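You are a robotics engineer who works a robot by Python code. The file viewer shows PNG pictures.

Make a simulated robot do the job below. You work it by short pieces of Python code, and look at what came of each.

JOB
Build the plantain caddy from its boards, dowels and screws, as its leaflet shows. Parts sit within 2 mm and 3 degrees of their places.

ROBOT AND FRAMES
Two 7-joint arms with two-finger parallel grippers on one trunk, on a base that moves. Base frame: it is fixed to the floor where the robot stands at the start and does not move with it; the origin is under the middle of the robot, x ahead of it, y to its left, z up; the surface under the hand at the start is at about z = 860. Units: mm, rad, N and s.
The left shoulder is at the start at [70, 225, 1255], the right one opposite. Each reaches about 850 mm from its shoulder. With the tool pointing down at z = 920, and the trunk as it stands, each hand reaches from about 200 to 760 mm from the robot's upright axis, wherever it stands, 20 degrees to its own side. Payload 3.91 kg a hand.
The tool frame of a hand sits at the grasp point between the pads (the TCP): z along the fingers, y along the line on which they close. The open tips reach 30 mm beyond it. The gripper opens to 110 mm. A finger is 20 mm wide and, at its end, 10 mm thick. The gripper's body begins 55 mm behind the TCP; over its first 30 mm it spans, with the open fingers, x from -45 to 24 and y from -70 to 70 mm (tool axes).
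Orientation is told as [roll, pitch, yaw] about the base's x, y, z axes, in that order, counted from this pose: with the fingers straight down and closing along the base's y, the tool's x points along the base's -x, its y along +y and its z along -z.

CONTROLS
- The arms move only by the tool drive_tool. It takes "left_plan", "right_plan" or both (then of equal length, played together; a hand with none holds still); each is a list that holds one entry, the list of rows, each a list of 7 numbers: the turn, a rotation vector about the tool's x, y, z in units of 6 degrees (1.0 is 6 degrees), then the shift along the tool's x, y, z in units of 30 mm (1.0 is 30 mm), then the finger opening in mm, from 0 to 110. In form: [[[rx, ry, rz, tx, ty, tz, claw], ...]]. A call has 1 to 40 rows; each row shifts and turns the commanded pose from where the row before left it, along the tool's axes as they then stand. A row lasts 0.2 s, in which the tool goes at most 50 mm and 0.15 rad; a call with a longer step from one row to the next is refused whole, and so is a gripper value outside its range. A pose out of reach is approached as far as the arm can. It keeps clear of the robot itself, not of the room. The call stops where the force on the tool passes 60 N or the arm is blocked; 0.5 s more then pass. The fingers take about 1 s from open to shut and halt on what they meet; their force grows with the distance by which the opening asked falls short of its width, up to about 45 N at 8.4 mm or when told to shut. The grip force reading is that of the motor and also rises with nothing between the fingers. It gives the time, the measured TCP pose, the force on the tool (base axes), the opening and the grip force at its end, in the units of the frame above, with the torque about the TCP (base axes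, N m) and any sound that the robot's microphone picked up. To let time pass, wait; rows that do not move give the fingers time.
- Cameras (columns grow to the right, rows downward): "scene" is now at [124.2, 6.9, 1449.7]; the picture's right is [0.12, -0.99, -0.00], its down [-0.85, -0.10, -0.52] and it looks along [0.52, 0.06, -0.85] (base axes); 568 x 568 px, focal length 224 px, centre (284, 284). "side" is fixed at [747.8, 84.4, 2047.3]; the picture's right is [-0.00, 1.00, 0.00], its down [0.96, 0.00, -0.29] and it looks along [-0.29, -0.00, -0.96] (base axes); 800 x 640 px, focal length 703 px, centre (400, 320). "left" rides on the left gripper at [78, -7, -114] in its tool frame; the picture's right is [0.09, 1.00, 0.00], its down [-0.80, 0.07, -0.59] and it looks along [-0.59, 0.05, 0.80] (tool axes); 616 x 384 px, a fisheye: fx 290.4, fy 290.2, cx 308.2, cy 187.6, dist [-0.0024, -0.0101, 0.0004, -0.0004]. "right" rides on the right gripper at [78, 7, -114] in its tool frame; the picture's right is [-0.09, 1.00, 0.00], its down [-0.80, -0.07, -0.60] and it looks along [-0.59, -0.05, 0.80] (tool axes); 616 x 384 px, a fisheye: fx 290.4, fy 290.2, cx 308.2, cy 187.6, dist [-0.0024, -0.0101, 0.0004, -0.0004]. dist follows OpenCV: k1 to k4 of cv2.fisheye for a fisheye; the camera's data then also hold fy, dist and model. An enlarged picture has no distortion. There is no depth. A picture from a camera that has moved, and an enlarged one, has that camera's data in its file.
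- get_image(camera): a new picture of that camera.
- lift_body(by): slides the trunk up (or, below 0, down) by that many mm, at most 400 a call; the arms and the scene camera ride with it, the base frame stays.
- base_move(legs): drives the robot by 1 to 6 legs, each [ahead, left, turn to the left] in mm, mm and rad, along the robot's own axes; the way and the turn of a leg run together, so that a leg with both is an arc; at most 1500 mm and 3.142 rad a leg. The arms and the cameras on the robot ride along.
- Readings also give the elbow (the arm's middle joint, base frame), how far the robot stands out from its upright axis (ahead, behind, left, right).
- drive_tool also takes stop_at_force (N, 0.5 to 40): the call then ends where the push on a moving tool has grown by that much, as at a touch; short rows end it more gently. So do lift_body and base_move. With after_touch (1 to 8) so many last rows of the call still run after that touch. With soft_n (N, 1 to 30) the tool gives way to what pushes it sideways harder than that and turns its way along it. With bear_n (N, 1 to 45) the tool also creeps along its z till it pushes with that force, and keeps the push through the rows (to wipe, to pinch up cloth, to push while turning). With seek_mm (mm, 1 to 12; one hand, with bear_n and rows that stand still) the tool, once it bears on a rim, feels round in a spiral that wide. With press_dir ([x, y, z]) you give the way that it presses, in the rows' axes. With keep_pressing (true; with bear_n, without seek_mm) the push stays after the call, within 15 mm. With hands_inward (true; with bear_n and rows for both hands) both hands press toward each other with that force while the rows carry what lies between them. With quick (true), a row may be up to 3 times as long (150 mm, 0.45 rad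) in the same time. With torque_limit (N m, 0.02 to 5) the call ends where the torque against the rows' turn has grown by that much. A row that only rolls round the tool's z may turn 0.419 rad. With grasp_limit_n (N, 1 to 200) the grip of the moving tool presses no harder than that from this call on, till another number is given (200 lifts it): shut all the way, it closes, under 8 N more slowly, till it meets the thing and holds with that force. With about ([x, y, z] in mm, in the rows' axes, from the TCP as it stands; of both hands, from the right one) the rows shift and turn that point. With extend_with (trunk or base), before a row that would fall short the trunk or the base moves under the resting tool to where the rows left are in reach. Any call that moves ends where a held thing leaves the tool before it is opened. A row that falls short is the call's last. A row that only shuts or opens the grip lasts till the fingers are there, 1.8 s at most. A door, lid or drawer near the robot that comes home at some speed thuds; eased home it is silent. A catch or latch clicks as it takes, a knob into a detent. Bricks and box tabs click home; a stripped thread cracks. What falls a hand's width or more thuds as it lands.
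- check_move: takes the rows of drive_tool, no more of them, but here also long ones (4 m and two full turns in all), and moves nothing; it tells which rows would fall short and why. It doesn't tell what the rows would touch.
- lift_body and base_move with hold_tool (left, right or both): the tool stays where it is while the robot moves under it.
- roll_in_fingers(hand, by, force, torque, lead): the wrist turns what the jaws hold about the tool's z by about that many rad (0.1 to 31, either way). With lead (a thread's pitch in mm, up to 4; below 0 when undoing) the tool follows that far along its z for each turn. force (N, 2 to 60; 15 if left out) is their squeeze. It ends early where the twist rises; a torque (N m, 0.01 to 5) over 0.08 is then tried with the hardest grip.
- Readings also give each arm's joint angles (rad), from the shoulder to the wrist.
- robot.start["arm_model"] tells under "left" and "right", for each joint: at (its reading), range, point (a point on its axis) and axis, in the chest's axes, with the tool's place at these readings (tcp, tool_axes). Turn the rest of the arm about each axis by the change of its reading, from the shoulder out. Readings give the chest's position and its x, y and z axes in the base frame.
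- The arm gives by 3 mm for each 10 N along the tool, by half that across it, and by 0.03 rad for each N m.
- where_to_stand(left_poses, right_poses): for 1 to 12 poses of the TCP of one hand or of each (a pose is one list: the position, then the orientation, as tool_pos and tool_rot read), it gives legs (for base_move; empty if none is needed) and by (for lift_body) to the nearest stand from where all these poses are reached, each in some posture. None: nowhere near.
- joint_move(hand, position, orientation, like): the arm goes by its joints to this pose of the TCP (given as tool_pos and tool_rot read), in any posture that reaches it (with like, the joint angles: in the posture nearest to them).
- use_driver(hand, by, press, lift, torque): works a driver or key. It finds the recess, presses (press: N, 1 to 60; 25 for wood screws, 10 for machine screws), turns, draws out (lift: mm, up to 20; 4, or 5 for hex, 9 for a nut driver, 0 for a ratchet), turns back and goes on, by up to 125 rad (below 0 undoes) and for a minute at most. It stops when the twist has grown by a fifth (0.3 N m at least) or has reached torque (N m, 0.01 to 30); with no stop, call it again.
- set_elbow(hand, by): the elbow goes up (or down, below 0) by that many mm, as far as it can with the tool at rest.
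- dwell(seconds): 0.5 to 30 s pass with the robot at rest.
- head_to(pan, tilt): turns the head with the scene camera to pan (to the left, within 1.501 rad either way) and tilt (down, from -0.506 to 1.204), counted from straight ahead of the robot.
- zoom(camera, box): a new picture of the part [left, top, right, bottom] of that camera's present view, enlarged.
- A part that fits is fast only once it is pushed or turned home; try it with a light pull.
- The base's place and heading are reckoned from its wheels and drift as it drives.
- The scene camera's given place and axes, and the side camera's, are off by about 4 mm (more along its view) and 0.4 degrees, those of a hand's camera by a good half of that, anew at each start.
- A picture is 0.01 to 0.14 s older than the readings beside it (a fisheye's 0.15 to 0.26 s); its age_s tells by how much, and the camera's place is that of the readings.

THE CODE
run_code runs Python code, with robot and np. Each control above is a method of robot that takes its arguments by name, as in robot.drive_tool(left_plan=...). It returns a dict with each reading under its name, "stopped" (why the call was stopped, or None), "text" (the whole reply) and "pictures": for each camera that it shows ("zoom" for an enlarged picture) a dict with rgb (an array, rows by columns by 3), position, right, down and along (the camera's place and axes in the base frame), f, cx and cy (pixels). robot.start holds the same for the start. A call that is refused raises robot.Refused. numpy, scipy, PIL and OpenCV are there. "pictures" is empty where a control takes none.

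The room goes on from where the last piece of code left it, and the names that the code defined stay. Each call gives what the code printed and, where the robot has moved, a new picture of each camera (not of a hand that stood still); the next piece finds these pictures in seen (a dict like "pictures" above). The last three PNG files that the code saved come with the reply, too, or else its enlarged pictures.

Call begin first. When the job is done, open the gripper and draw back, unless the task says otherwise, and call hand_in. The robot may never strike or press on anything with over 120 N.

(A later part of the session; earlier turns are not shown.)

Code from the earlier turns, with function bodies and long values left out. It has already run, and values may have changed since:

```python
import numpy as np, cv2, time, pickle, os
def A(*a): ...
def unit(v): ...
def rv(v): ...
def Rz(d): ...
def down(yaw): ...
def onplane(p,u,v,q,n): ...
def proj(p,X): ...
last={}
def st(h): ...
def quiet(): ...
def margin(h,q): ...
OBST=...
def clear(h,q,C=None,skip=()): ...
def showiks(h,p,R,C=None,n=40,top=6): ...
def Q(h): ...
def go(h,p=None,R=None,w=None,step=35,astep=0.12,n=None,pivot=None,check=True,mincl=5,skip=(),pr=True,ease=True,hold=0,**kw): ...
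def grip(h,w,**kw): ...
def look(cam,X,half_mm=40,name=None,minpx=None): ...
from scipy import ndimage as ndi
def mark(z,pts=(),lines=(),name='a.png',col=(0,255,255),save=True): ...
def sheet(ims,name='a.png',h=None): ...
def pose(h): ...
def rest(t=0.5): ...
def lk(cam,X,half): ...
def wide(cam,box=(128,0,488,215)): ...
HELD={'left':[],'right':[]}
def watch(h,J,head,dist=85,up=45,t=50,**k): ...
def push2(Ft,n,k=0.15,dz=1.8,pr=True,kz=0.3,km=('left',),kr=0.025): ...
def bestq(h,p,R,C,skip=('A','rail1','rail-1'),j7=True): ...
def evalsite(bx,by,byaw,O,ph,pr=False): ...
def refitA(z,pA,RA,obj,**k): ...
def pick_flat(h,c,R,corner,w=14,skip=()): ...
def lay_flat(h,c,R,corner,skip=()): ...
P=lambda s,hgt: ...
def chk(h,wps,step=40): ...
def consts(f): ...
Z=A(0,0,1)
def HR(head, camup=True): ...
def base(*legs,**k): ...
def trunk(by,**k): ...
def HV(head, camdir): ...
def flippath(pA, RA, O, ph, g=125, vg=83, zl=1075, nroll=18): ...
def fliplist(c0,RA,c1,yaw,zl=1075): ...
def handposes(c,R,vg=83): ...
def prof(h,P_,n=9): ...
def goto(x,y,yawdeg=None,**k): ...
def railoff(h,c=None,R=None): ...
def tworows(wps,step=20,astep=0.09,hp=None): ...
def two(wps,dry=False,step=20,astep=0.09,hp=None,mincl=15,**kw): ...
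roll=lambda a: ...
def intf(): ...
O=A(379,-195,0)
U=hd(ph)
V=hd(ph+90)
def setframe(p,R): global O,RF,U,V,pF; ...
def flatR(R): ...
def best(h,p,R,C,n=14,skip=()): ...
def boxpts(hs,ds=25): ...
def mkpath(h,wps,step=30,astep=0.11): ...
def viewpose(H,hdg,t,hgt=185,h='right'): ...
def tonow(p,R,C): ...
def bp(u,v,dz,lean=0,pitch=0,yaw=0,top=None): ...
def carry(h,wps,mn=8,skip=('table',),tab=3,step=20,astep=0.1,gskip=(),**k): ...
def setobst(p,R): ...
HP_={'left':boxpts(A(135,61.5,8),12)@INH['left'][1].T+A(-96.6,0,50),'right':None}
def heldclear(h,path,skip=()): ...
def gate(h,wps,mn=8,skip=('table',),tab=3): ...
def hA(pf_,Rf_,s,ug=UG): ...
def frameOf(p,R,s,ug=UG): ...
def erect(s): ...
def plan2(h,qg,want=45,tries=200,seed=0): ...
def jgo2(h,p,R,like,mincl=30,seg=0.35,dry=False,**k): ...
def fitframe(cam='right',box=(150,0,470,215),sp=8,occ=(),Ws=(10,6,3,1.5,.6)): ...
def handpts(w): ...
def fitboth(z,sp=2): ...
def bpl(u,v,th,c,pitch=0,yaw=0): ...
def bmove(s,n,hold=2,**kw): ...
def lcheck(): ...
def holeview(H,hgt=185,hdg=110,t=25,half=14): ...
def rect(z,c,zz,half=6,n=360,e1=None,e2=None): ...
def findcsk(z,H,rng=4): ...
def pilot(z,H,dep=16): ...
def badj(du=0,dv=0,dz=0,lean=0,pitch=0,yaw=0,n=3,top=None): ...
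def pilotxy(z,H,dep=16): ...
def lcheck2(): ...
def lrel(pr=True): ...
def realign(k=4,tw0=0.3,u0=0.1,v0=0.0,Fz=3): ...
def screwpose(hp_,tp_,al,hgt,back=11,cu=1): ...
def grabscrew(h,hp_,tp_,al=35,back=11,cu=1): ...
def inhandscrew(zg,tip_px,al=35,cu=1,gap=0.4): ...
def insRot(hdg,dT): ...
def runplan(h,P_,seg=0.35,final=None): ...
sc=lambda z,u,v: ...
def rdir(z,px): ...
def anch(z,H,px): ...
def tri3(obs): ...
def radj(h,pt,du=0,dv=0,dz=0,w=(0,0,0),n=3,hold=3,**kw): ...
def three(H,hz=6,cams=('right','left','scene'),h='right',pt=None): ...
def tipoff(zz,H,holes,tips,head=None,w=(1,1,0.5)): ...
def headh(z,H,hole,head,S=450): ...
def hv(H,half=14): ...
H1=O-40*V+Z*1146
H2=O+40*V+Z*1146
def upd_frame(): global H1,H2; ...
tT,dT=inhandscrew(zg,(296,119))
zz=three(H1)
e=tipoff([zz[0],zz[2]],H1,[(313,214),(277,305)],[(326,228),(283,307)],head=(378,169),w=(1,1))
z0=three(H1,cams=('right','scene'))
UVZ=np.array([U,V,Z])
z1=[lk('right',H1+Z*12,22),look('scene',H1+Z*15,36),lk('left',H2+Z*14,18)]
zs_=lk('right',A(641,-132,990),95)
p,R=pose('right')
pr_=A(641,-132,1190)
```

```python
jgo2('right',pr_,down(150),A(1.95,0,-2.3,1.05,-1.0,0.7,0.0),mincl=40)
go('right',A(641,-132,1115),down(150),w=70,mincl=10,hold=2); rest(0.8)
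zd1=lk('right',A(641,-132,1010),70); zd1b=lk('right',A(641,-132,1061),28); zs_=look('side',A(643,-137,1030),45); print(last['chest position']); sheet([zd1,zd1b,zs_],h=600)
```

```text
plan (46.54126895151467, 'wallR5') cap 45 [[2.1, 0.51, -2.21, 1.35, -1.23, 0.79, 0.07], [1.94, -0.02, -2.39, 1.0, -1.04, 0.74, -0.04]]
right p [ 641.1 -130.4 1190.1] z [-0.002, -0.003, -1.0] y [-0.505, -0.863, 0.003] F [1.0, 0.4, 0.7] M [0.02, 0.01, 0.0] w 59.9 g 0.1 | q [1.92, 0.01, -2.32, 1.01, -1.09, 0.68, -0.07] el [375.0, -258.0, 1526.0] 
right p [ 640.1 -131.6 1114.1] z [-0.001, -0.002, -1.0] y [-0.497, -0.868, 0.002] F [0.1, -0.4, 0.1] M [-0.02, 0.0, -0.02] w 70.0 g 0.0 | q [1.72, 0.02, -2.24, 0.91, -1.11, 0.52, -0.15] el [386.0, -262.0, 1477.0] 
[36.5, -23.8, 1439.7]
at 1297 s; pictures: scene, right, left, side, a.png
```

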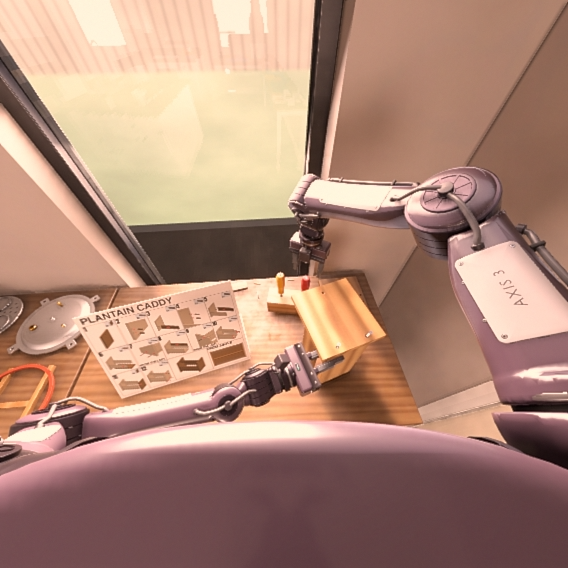

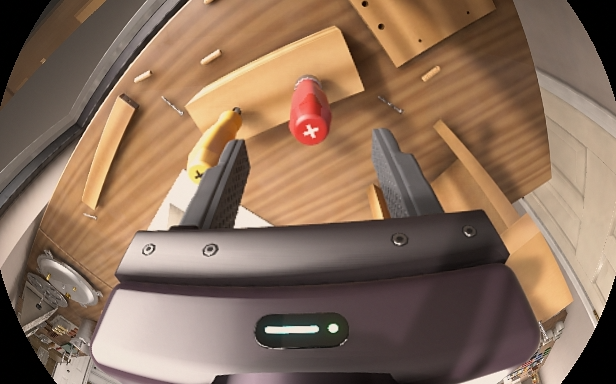

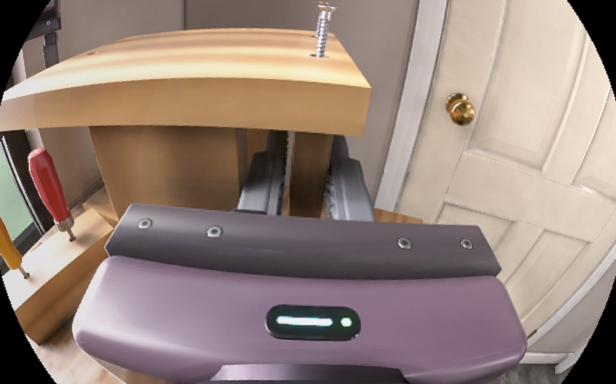

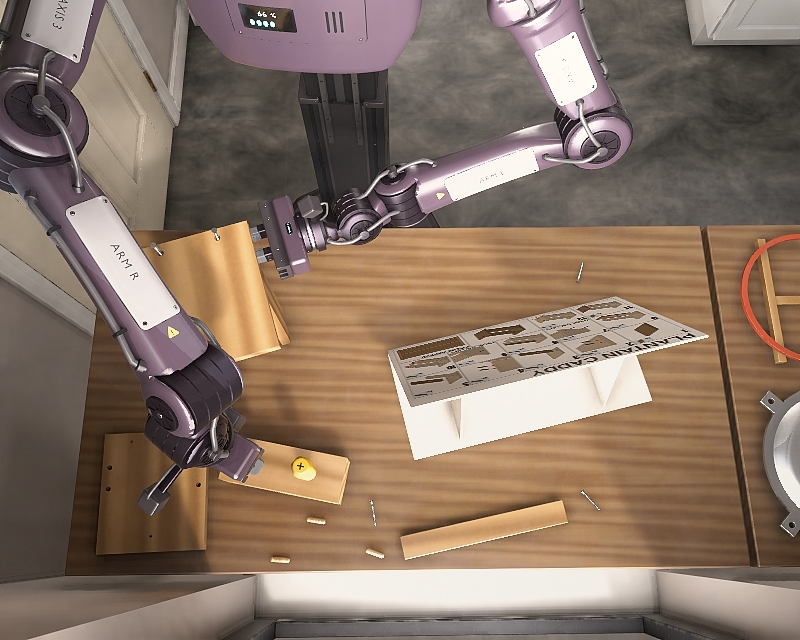

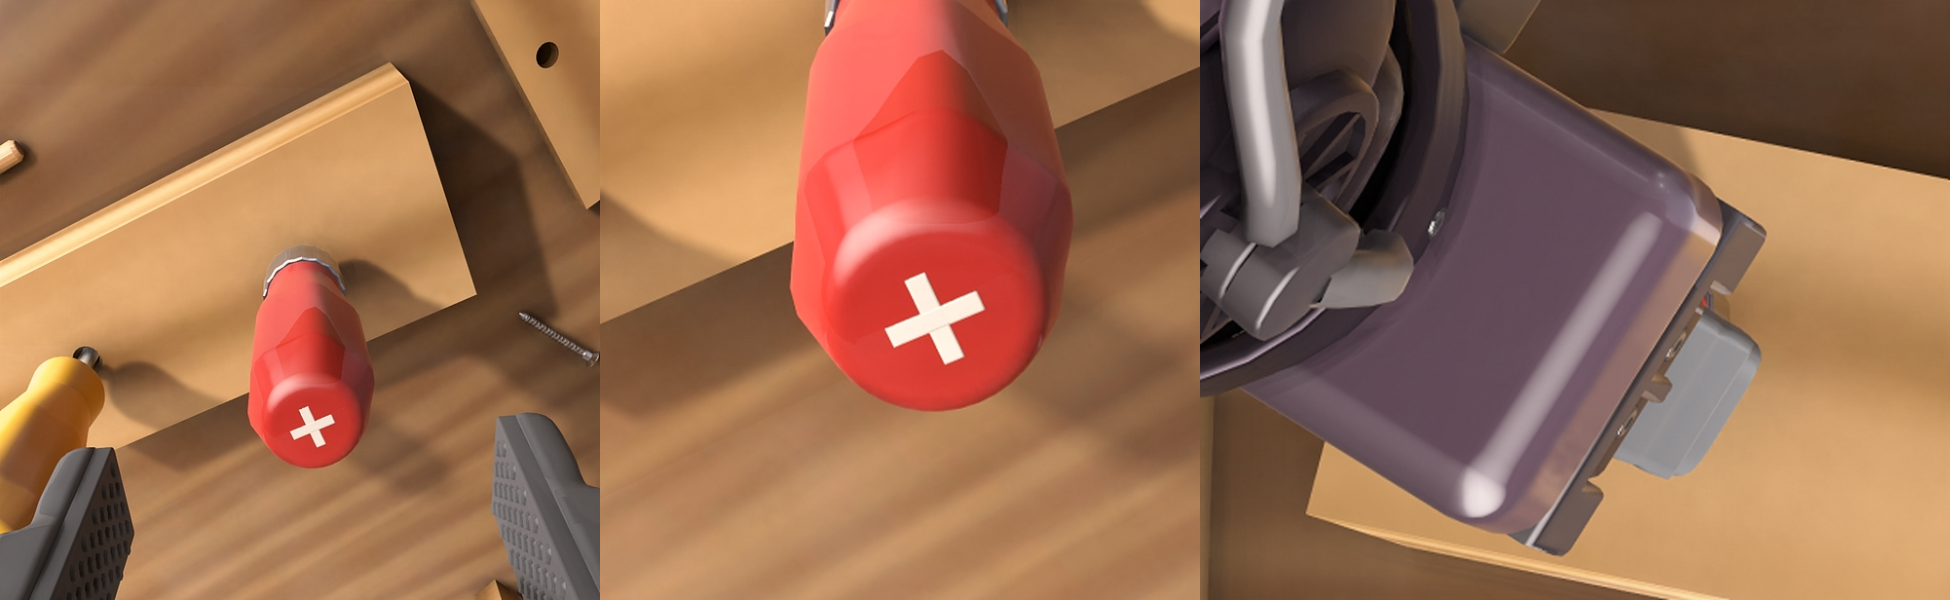

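```python
go('right',A(641,-132,1115),down(235),mincl=10,hold=2); rest(0.8)
zd2=lk('right',A(641,-132,1010),70); zd2b=lk('right',A(641,-132,1061),28); zl_=lk('left',A(641,-132,990),85)
X1=A(1,0,0); Y1=A(0,1,0)
sheet([zd2,zd2b,zl_],h=600)
```

```text
right p [ 641.5 -132.  1114.9] z [0.001, 0.0, -1.0] y [0.821, -0.571, 0.001] F [-1.1, 0.2, -0.6] M [-0.02, 0.02, 0.05] w 70.0 g 0.1 | q [1.73, 0.01, -2.25, 0.91, -1.09, 0.53, -1.62] el [385.0, -259.0, 1473.0]
at 1302 s; pictures: scene, right, side, a.png
```

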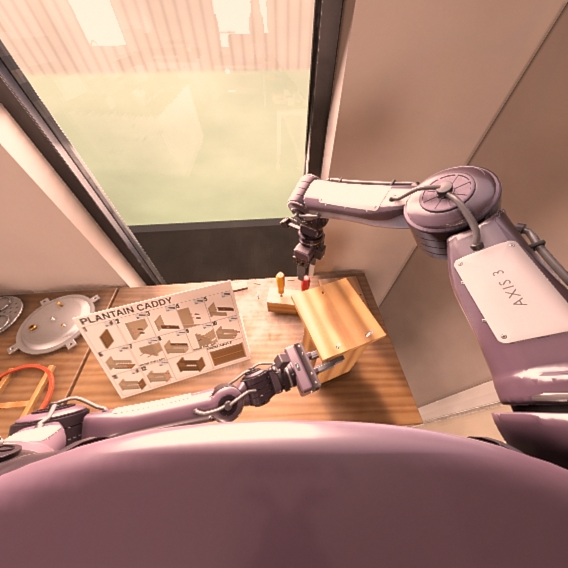

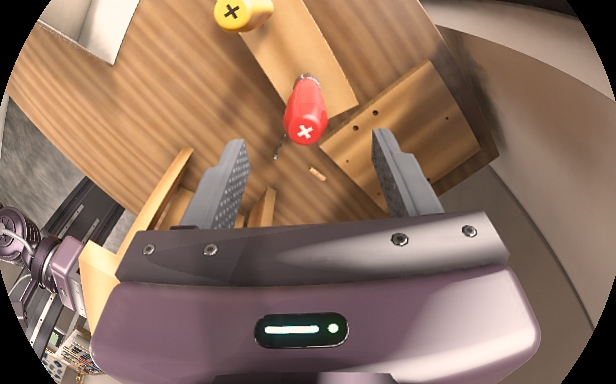

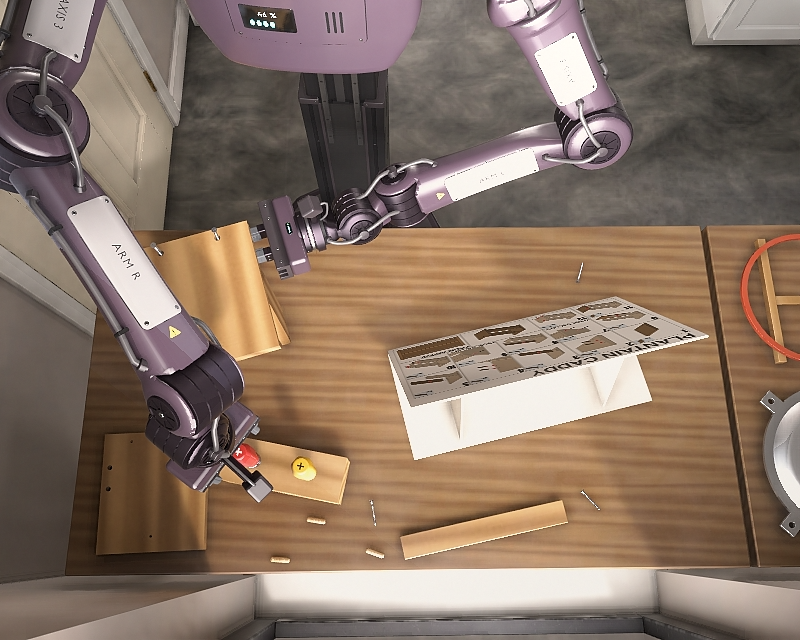

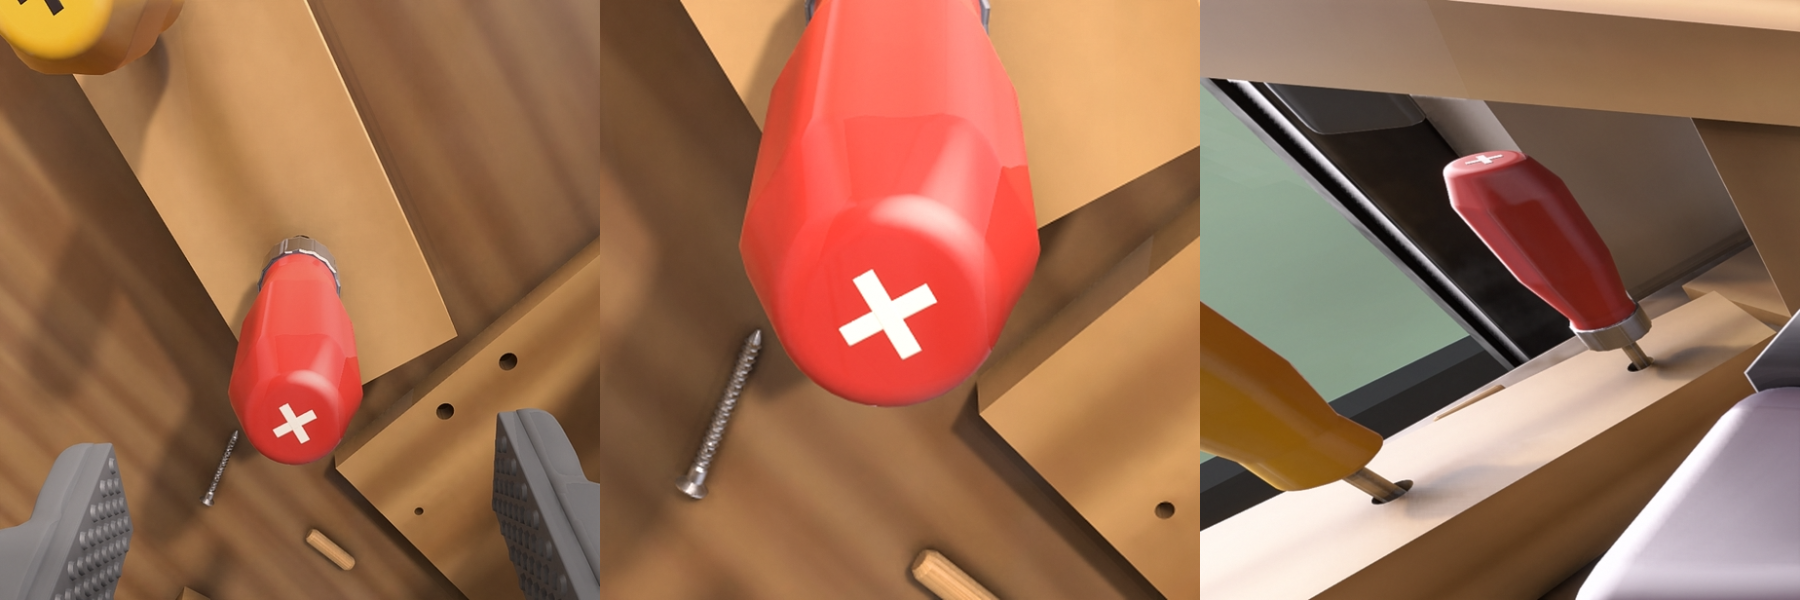

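```python
top,res=tri3([(zd1b,sc(zd1b,335,318),1),(zd2b,sc(zd2b,288,314),1),(zl_,sc(zl_,284,160),0.5)]); print(top,res)
def redmask(z):
    im=z['rgb'].astype(np.float32); r,g,b=im[...,0],im[...,1],im[...,2]; m=((g-b)<0.12*(r-b)+6)&((r-g)>0.28*r)&(r>40)
    m=ndi.binary_closing(m,iterations=3); lab,n=ndi.label(m); k=1+np.argmax([(lab==i).sum() for i in range(1,n+1)]); return ndi.binary_fill_holes(lab==k)
def axisobs(z,top,d,ts):
    m=redmask(z).astype(np.float32); out=[]
    for t in ts:
        c=top+d*t; s=unit(np.cross(d,z['position']-c)); g=np.arange(-24,24.01,0.05); Pp=proj(z,c+g[:,None]*s)-0.5
        if Pp.min()<1 or Pp.max()>m.shape[0]-2: continue
        v=ndi.map_coordinates(cv2.GaussianBlur(m,(0,0),1),Pp.T[::-1],order=1)>0.5
        if v.any(): i=np.nonzero(v)[0]; out.append((t,s,s@c+(g[i[0]]+g[i[-1]])/2,g[i[-1]]-g[i[0]]))
    return out
d=-Z.copy(); tp=top.copy()
for it in range(2):
    ob=[o for z in (zd1,zd2,zl_) for o in axisobs(z,tp,d,np.arange(6,92,5.))]
    Am=np.array([[s[0],s[1],t*s[0],t*s[1]] for t,s,c,w in ob]); b=np.array([c-s[2]*(tp[2]-t) for t,s,c,w in ob]); x=np.linalg.lstsq(Am,b,rcond=None)[0]; tp=A(x[0],x[1],tp[2]); d=unit(A(x[2],x[3],-1)); print(tp,d*100,np.round(Am@x-b,1).tolist())
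print([(int(t),round(w,1)) for t,s,c,w in axisobs(zl_,tp,d,np.arange(2,110,5.))])
ims=[np.clip(rect(z,tp+d*14,tp[2]-14,half=24,n=500,e1=X1,e2=Y1),0,255).astype(np.uint8) for z in (zd1b,zd2b)]
sheet(ims+[(redmask(zl_)[...,None]*zl_['rgb']).astype(np.uint8)],h=500)
```

```text
[ 637.81 -132.18 1056.43] [0.37, 0.09, 0.62]
[ 637.2  -132.68 1056.43] [  3.3    2.47 -99.92] [1.1, 0.8, 0.2, -0.5, -0.9, -1.0, -1.0, -1.0, -1.2, -0.5, -0.5, -0.6, -0.0, -0.5, 1.2, 1.3, 1.2, 0.8, -0.2, -0.3, -0.4, -0.1, -0.1, 0.0, 0.1, 0.1, 0.1, -0.0, -0.0, 0.0, 0.1, 0.1, 0.0, -0.1, 0.1, 0.1, -0.4, -0.3, -0.4, -0.3, -0.3, -0.2, -0.2, -0.0, 0.0, -0.4, -0.3, -0.3, -0.3, -0.1, -0.1, 0.1, 0.7, 1.3]
[ 637.18 -132.79 1056.43] [  3.88   2.94 -99.88] [0.9, 0.6, 0.1, -0.5, -0.7, -0.8, -0.7, -0.9, -0.4, -0.4, -0.4, 0.1, -0.5, 1.2, 1.2, 1.3, 1.0, 0.6, 0.0, -0.1, -0.2, -0.1, -0.1, 0.1, 0.1, 0.1, 0.0, 0.0, 0.0, -0.0, -0.0, -0.1, -0.0, 0.0, 0.3, 0.3, -0.3, -0.1, -0.3, -0.3, -0.2, -0.1, -0.1, 0.1, -0.2, 0.1, 0.1, -0.1, -0.1, 0.1, 0.2, 0.4, 1.1, 1.3]
[(2, np.float64(19.2)), (7, np.float64(25.8)), (12, np.float64(29.2)), (17, np.float64(31.3)), (22, np.float64(31.2)), (27, np.float64(31.3)), (32, np.float64(31.1)), (37, np.float64(31.0)), (42, np.float64(31.0)), (47, np.float64(30.8)), (52, np.float64(31.2)), (57, np.float64(30.3)), (62, np.float64(29.3)), (67, np.float64(27.4)), (72, np.float64(26.1)), (77, np.float64(24.7)), (82, np.float64(22.9)), (87, np.float64(22.7)), (92, np.float64(21.6))]
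at 1302 s; pictures: a.png
```

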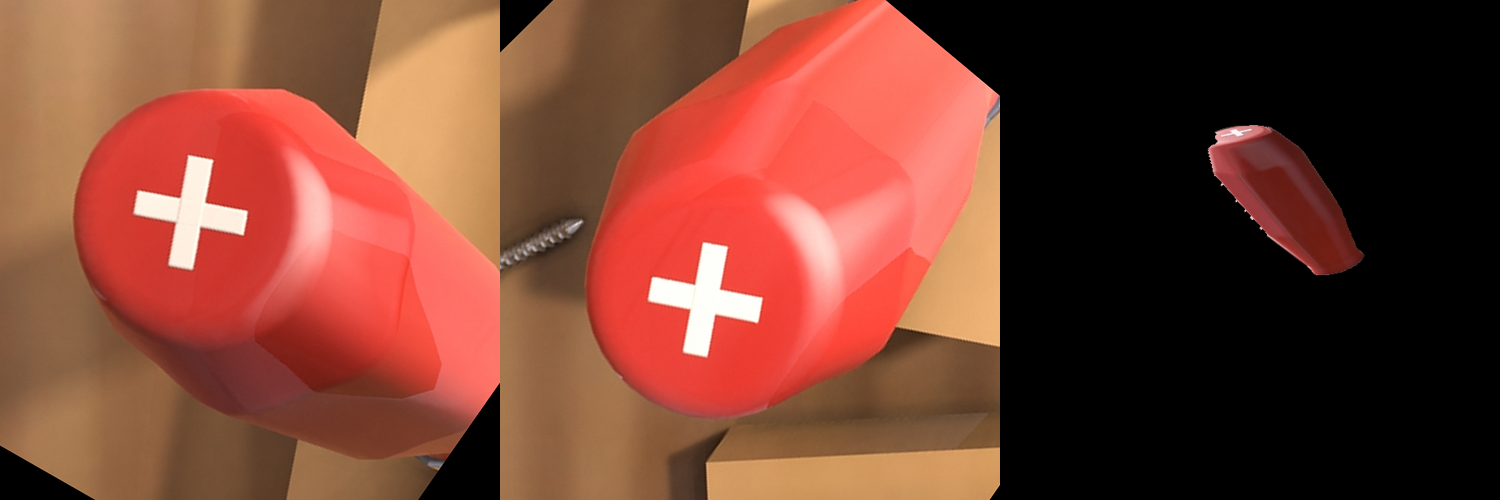

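```python
DTOP=A(637.4,-132.6,1056.4); DD=unit(A(0.036,0.027,-1))
def alignz(R,d):
    w=np.cross(R[:,2],d); return rv(w)@R
Rd=alignz(down(125),DD)
go('right',DTOP-DD*50,Rd,w=60,mincl=5,pr=False,skip=('drivers',))
go('right',DTOP+DD*10,Rd,step=15,skip=('drivers',),hold=2,stop_at_force=5); assert not last['stopped']; rest(0.6)
zd3=lk('right',DTOP+DD*30,45); 
go('right',DTOP+DD*49,Rd,step=10,skip=('drivers',),hold=2,stop_at_force=5); rest(0.6); print(clear('right',Q('right'),skip=('drivers',)))
zd4=wide('right',(230,20,400,215)); zl_=lk('left',A(641,-132,1000),85); pf,Rf_=zd4['fused']; print(Rf_.T@(DTOP+DD*49-pf))
sheet([mark(zd3,pts=[proj(zd3,DTOP)],save=False),zd4,zl_],h=600)
```

```text
right p [ 637.6 -131.3 1045.7] z [0.039, 0.028, -0.999] y [-0.818, -0.573, -0.048] F [0.1, -0.1, -0.7] M [0.02, -0.02, 0.0] w 60.1 g 0.0 | q [1.47, 0.08, -1.92, 0.78, -1.19, 0.17, 0.09] el [384.0, -274.0, 1398.0] 
right p [ 639.1 -132.3 1008.8] z [0.028, 0.026, -0.999] y [-0.82, -0.571, -0.038] F [0.3, 0.0, 0.3] M [0.01, -0.01, 0.01] w 60.1 g 0.0 | q [1.39, 0.0, -1.96, 0.63, -1.14, 0.2, 0.04] el [381.0, -254.0, 1380.0] 
(36, 'A15')
[ 0.41 -0.96  1.53]
at 1313 s; pictures: scene, right, side, a.png
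```

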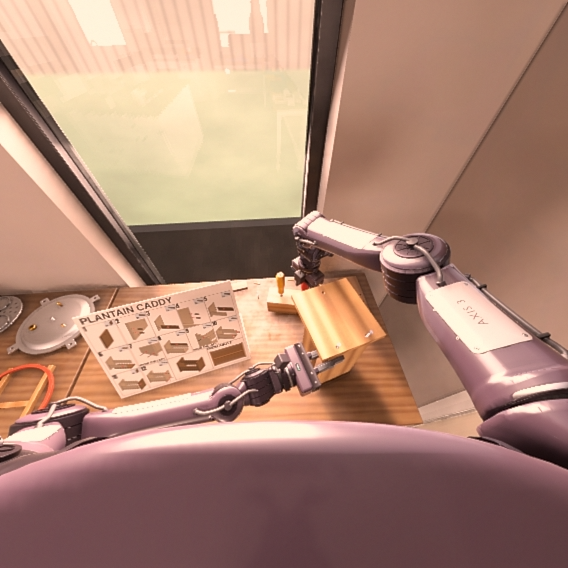

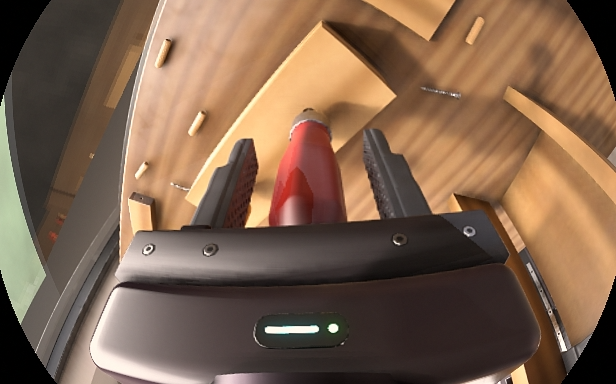

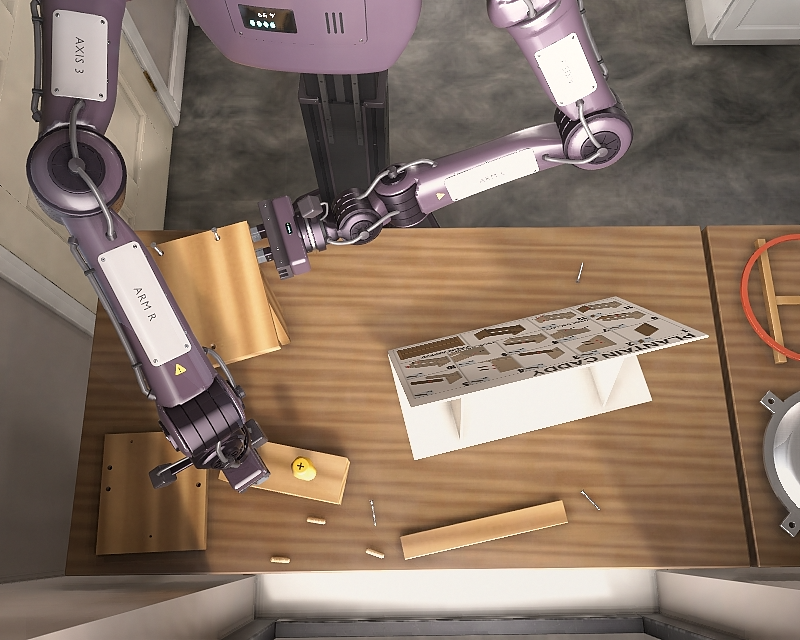

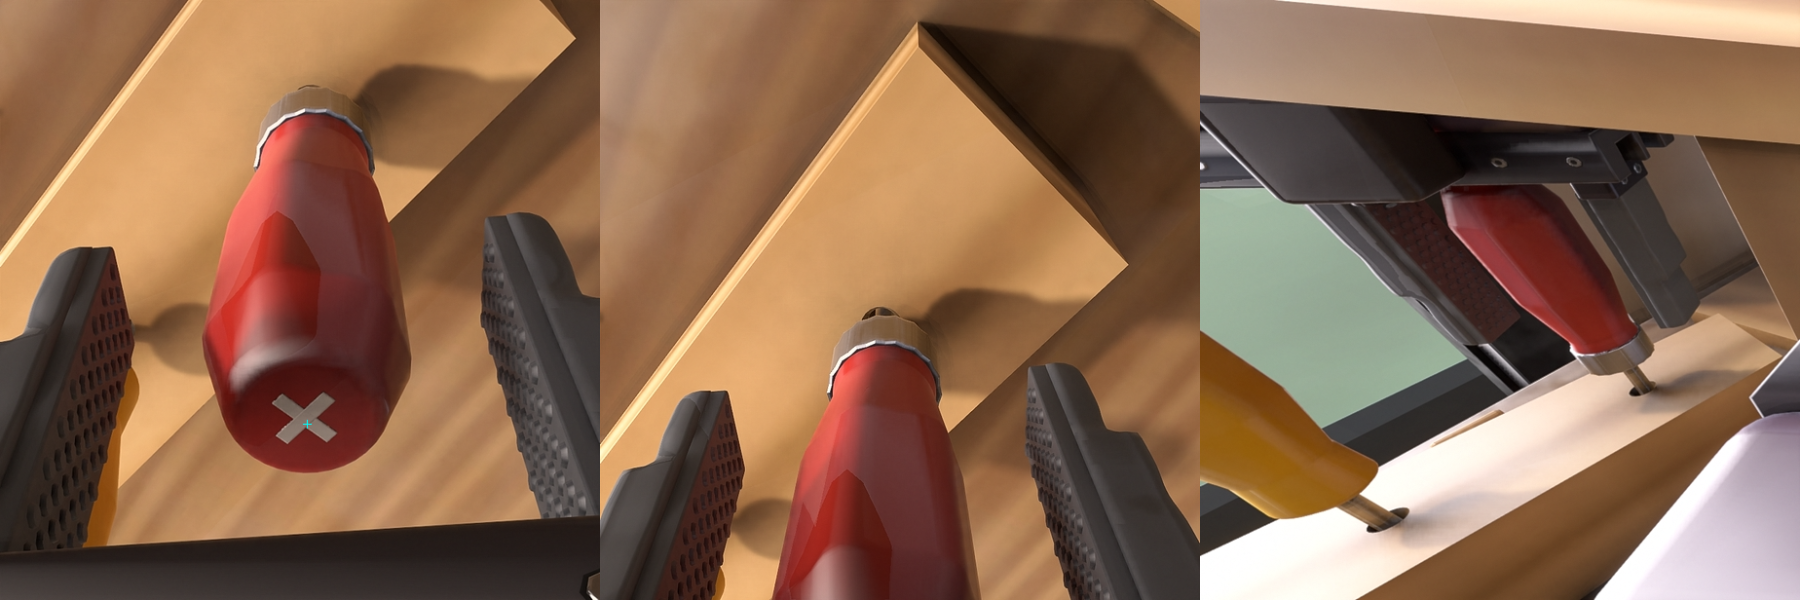

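```python
grip('right',0); rest(); st('right'); p,R=pose('right'); DGRIP=(p.copy(),R.copy())
piv=p+R[:,2]*115; print('pivot',piv); Rv=alignz(R,-Z); RACKH=piv.copy()
go('right',piv+Z*(115+6),Rv,n=5,skip=('drivers',),hold=1,stop_at_force=8); assert not last['stopped']
go('right',piv+Z*(115+75),Rv,step=8,skip=('drivers',),stop_at_force=8); assert not last['stopped']
rest(0.8); p,R=pose('right'); zl_=lk('left',p-Z*80,90); zr_=wide('right',(250,20,370,140)); sheet([zl_,zr_],h=600)
```

```text
right p [ 638.8 -132.5 1008.4] z [0.03, 0.027, -0.999] y [-0.818, -0.574, -0.04] F [-0.4, -1.0, 0.7] M [-0.1, 0.04, -0.01] w 29.6 g 44.9 | q [1.39, 0.01, -1.96, 0.65, -1.14, 0.19, 0.04] el [378.0, -254.0, 1375.0] 
pivot [ 642.23 -129.39  893.49]
right p [ 641.4 -129.  1013.9] z [0.003, 0.002, -1.0] y [-0.82, -0.572, -0.004] F [-0.7, -1.5, -0.9] M [-0.1, 0.1, 0.0] w 29.6 g 45.1 | q [1.38, -0.09, -2.02, 0.48, -1.19, 0.28, 0.0] el [378.0, -224.0, 1374.0] 
right p [ 642.7 -128.8 1084.4] z [0.0, 0.0, -1.0] y [-0.815, -0.58, 0.0] F [0.5, 0.4, -0.9] M [0.0, 0.01, 0.03] w 29.6 g 44.8 | q [1.53, 0.01, -1.96, 0.7, -1.28, 0.26, 0.06] el [390.0, -257.0, 1420.0]
at 1321 s; pictures: scene, right, side, a.png
```

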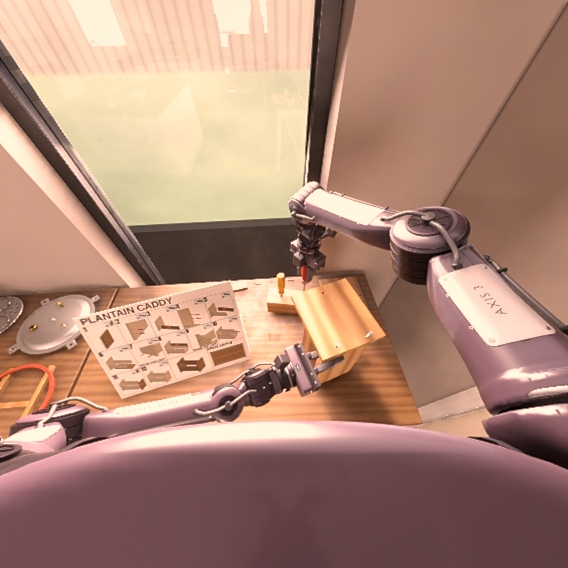

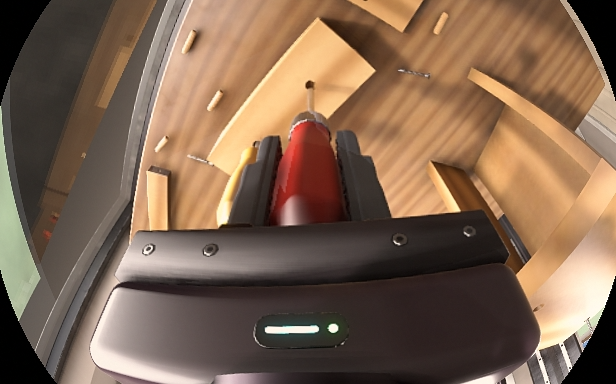

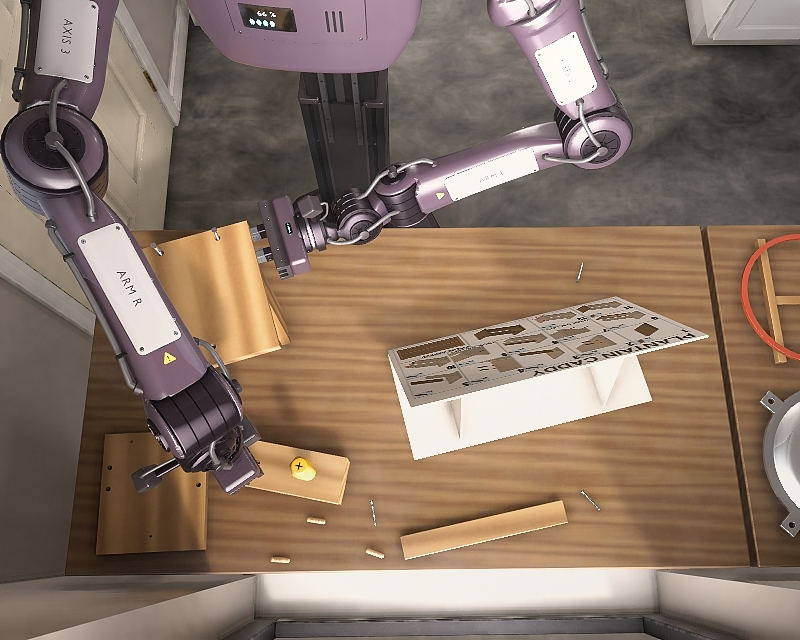

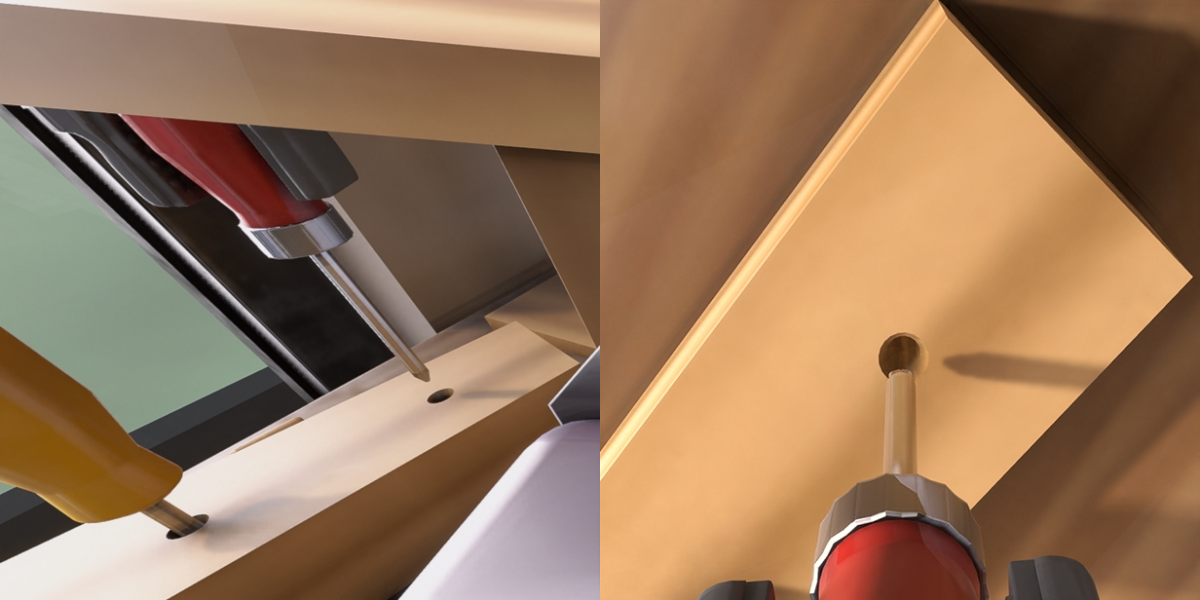

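```python
Hh,res=tri3([(zl_,sc(zl_,441,396),1),(zr_,sc(zr_,303,355),1)]); print('rack hole',Hh,res)
p,R=zr_['fused']; n=zl_['position']-p; n[2]=0; a=anch(zl_,A(Hh[0],Hh[1],Hh[2]),sc(zl_,441,396)); T_=onplane(a,*sc(zl_,428,381),p,unit(n)); print('tip',T_,R.T@(T_-p))
DT=A(0,0,(R.T@(T_-p))[2]); RACKTOP=Hh.copy()
HELD['right']=[(A(0,0,z),r) for z,r in ((40,16),(65,15),(90,6),(110,6),(130,6),(DT[2]-4,5))]
Rv=down(125); wps=[(A(641,-130,1250),Rv),(A(600,-140,1345),Rv),(H2+Z*(DT[2]+50),Rv),(H2+Z*(DT[2]+28),Rv)]; chk('right',wps)
chk('right',[(H2+Z*(DT[2]+50),Rv),(H2+Z*(DT[2]),Rv@Rz(90))])
```

```text
rack hole [ 641.89 -130.59  929.38] [1.14, 1.14]
tip [ 641.83 -130.39  941.77] [  0.99   1.07 142.21]
16 every row is in reach {'ok': True, 'cl': (56, 'A15'), 'sc': 49, 'mg': 0.02}
22 every row is in reach {'ok': True, 'cl': (30, 'A15'), 'sc': 48, 'mg': 0.02}
at 1321 s; pictures: scene, side
```

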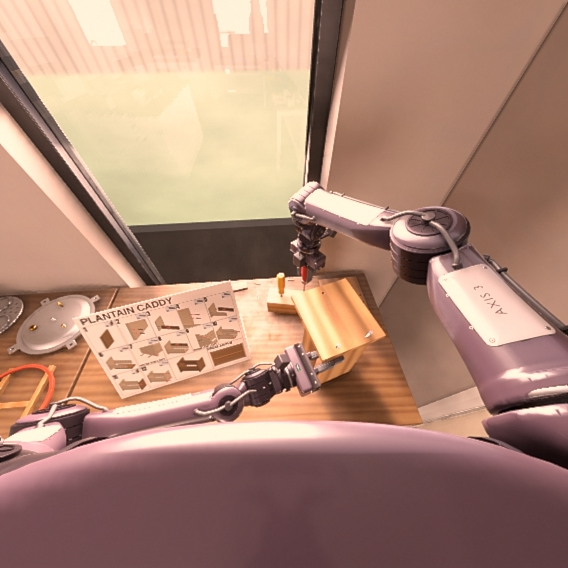

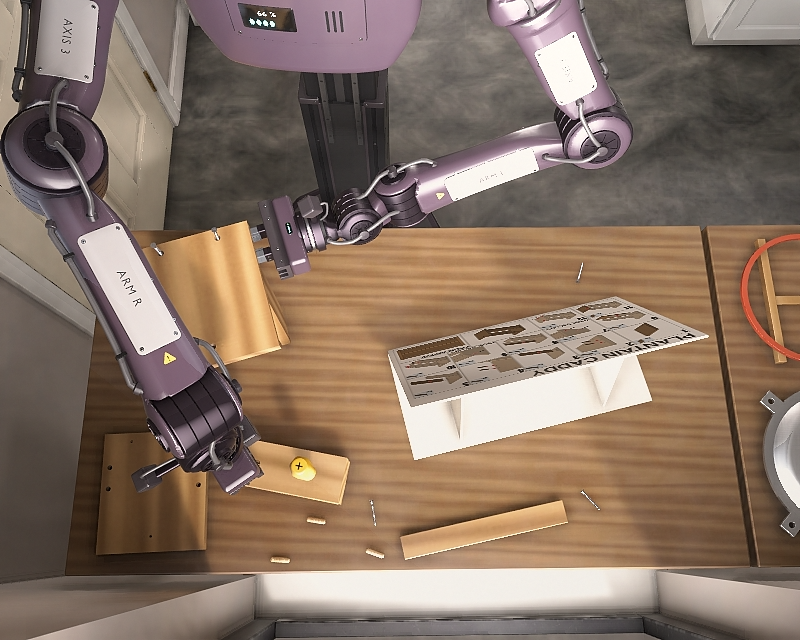

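```python
HP_['right']=np.vstack([boxpts(A(3,3,40),4)+A(0,0,102),boxpts(A(15,15,30),10)+A(0,0,35)])
wps=[(A(641,-130,1250),Rv),(A(610,-135,1345),Rv),(A(480,-150,1345),Rv),(H2+Z*(DT[2]+50),Rv)]
carry('right',wps,mn=15,step=30,hold=1); print(margin('right',Q('right')),last['chest position'])
showiks('right',H2+Z*(DT[2]+20),Rv,n=30,top=4); showiks('right',H1+Z*(DT[2]+20),Rv,n=30,top=4); upd_frame(); quiet()
```

```text
Traceback (most recent call last):
  File "code198", line 3, in <module>
    carry('right',wps,mn=15,step=30,hold=1); print(margin('right',Q('right')),last['chest position'])
    ~~~~~^^^^^^^^^^^^^^^^^^^^^^^^^^^^^^^^^^
  File "code138", line 16, in carry
    print('gate',gate(h,wps,mn,skip,tab))
                 ~~~~^^^^^^^^^^^^^^^^^^^
  File "code139", line 20, in gate
    path=mkpath(h,wps,step=6,astep=0.04); hc=heldclear(h,path,skip=skip); assert hc[0][0]>=mn,('held clearance',hc)
                                                                                 ^^^^^^^^^^^^
AssertionError: ('held clearance', [(-19, 'drivers'), (25, 'rack'), (25, 'scr2')])
at 1321 s; pictures: none, as the robot has not moved
```

```python
DRV_BOTH=OBST['drivers']; OBST['drivers']=(A(656,-47,960),np.eye(3),A(22,22,100))
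carry('right',wps,mn=15,step=30,hold=1); print(margin('right',Q('right')),last['chest position'])
showiks('right',H2+Z*(DT[2]+20),Rv,n=30,top=4); showiks('right',H1+Z*(DT[2]+20),Rv,n=30,top=4); upd_frame(); quiet()
```

```text
gate ([(25, 'rack'), (25, 'scr2'), (39, 'drivers')], 948)
right p [ 352.5 -162.4 1339.6] z [0.004, 0.001, -1.0] y [-0.824, -0.567, -0.004] F [-0.5, 0.3, -1.2] M [0.01, -0.03, -0.01] w 29.6 g 45.7 | q [2.53, 0.67, -1.91, 2.31, -1.27, 0.72, 0.96] el [222.0, -433.0, 1635.0] 
[0.44 1.07 0.65 0.2  0.2  1.28 2.04] [34.0, -24.7, 1436.9]
  q [2.51, 0.65, -2.02, 2.33, -1.18, 0.64, 0.97] mg 0.18 el [230.0, -427.0, 1635.0] (163, 'wallR5') 45
  q [2.69, 0.57, -2.2, 2.35, -0.97, 0.69, 1.02] mg 0.17 el [201.0, -407.0, 1667.0] (183, 'wallR5') 41
  q [2.28, 0.7, -1.77, 2.31, -1.4, 0.57, 0.94] mg 0.07 el [261.0, -441.0, 1592.0] (149, 'wallR5') 50
  q [-0.89, 2.44, 1.4, 2.31, -1.42, 0.56, 0.93] mg 0.04 el [265.0, -442.0, 1587.0] (148, 'wallR5') 51
  q [2.71, 0.77, -2.34, 2.3, -1.17, 0.64, 0.68] mg 0.22 el [181.0, -456.0, 1637.0] (134, 'wallR5') 78
  q [-0.41, 2.39, 0.77, 2.3, -1.13, 0.65, 0.69] mg 0.17 el [178.0, -451.0, 1643.0] (139, 'wallR5') 78
  q [-0.69, 2.26, 1.1, 2.27, -1.41, 0.56, 0.63] mg 0.06 el [210.0, -480.0, 1590.0] (110, 'wallR5') 84
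  q [-0.24, 2.55, 0.55, 2.32, -0.88, 0.71, 0.75] mg 0.02 el [153.0, -416.0, 1680.0] (174, 'wallR5') 74
L top [2.   0.04 0.72] foot [ 3.14 -1.94] twist 1.01 | frame [ 364.08 -201.42 1128.59] 17.23 F [0.2, -0.1, 0.0]
   M uvz [0.03 0.01 0.  ] F uvz [ 0.2 -0.2  0. ]
at 1330 s; pictures: scene, right, left, side, q.png
```

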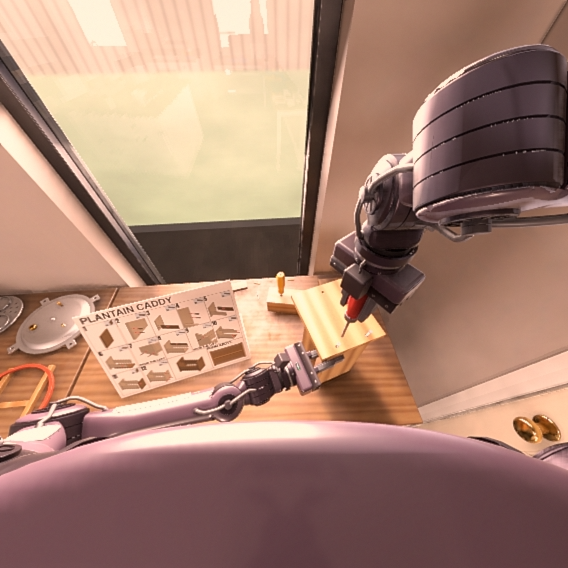

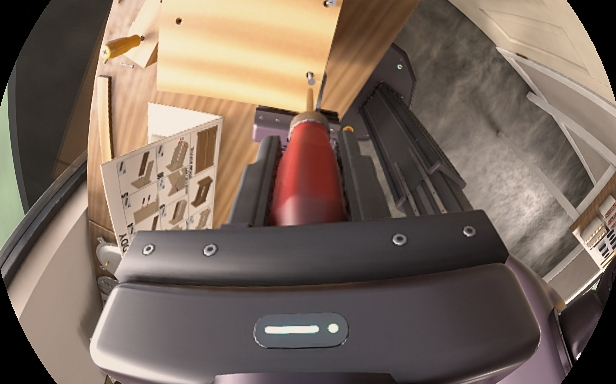

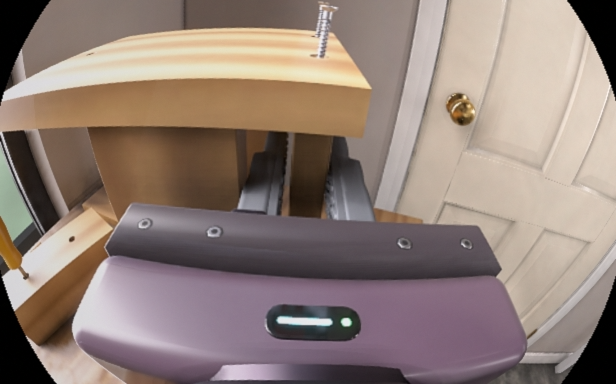

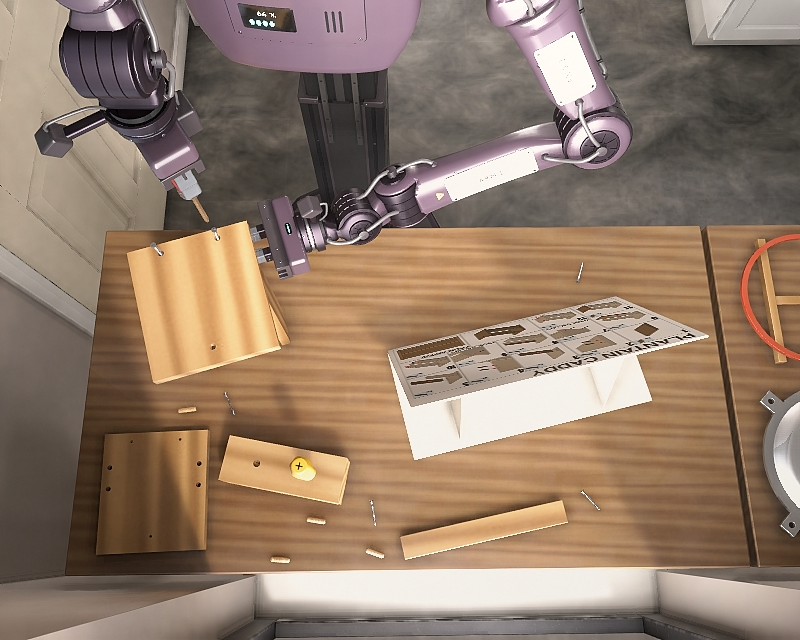

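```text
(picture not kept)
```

```python
badj(du=-1.2,yaw=-0.5,lean=0.25); t,f,tw=upd_frame()
grip('left',0); rest(); t,f,tw=upd_frame()
zl=lk('left',H2+Z*14,18); zc=look('scene',O+Z*1158,60); sheet([zl,zc],h=600)
```

```text
left p [ 349.2 -154.6 1090.7] z [0.305, -0.952, 0.006] y [-0.952, -0.305, -0.005] F [0.7, -0.5, 0.0] M [0.01, 0.03, 0.0] w 19.6 g 0.0 | q [0.31, 0.65, -1.42, 1.87, 0.22, 0.21, -2.7] el [203.0, 356.0, 1196.0] 
L top [ 0.72 -0.11  0.49] foot [ 1.64 -1.98] twist 0.51 | frame [ 363.72 -200.53 1129.17] 17.29 F [0.7, -0.5, 0.0]
   M uvz [0.02 0.03 0.  ] F uvz [ 0.5 -0.7  0. ]
L top [ 0.84 -0.53  1.14] foot [ 1.84 -2.41] twist 0.58 | frame [ 364.08 -199.87 1128.88] 17.19 F [-0.3, 0.5, 0.3]
   M uvz [ 0.04 -0.03  0.08] F uvz [-0.1  0.6  0.3]
at 1332 s; pictures: scene, left, side, a.png
```

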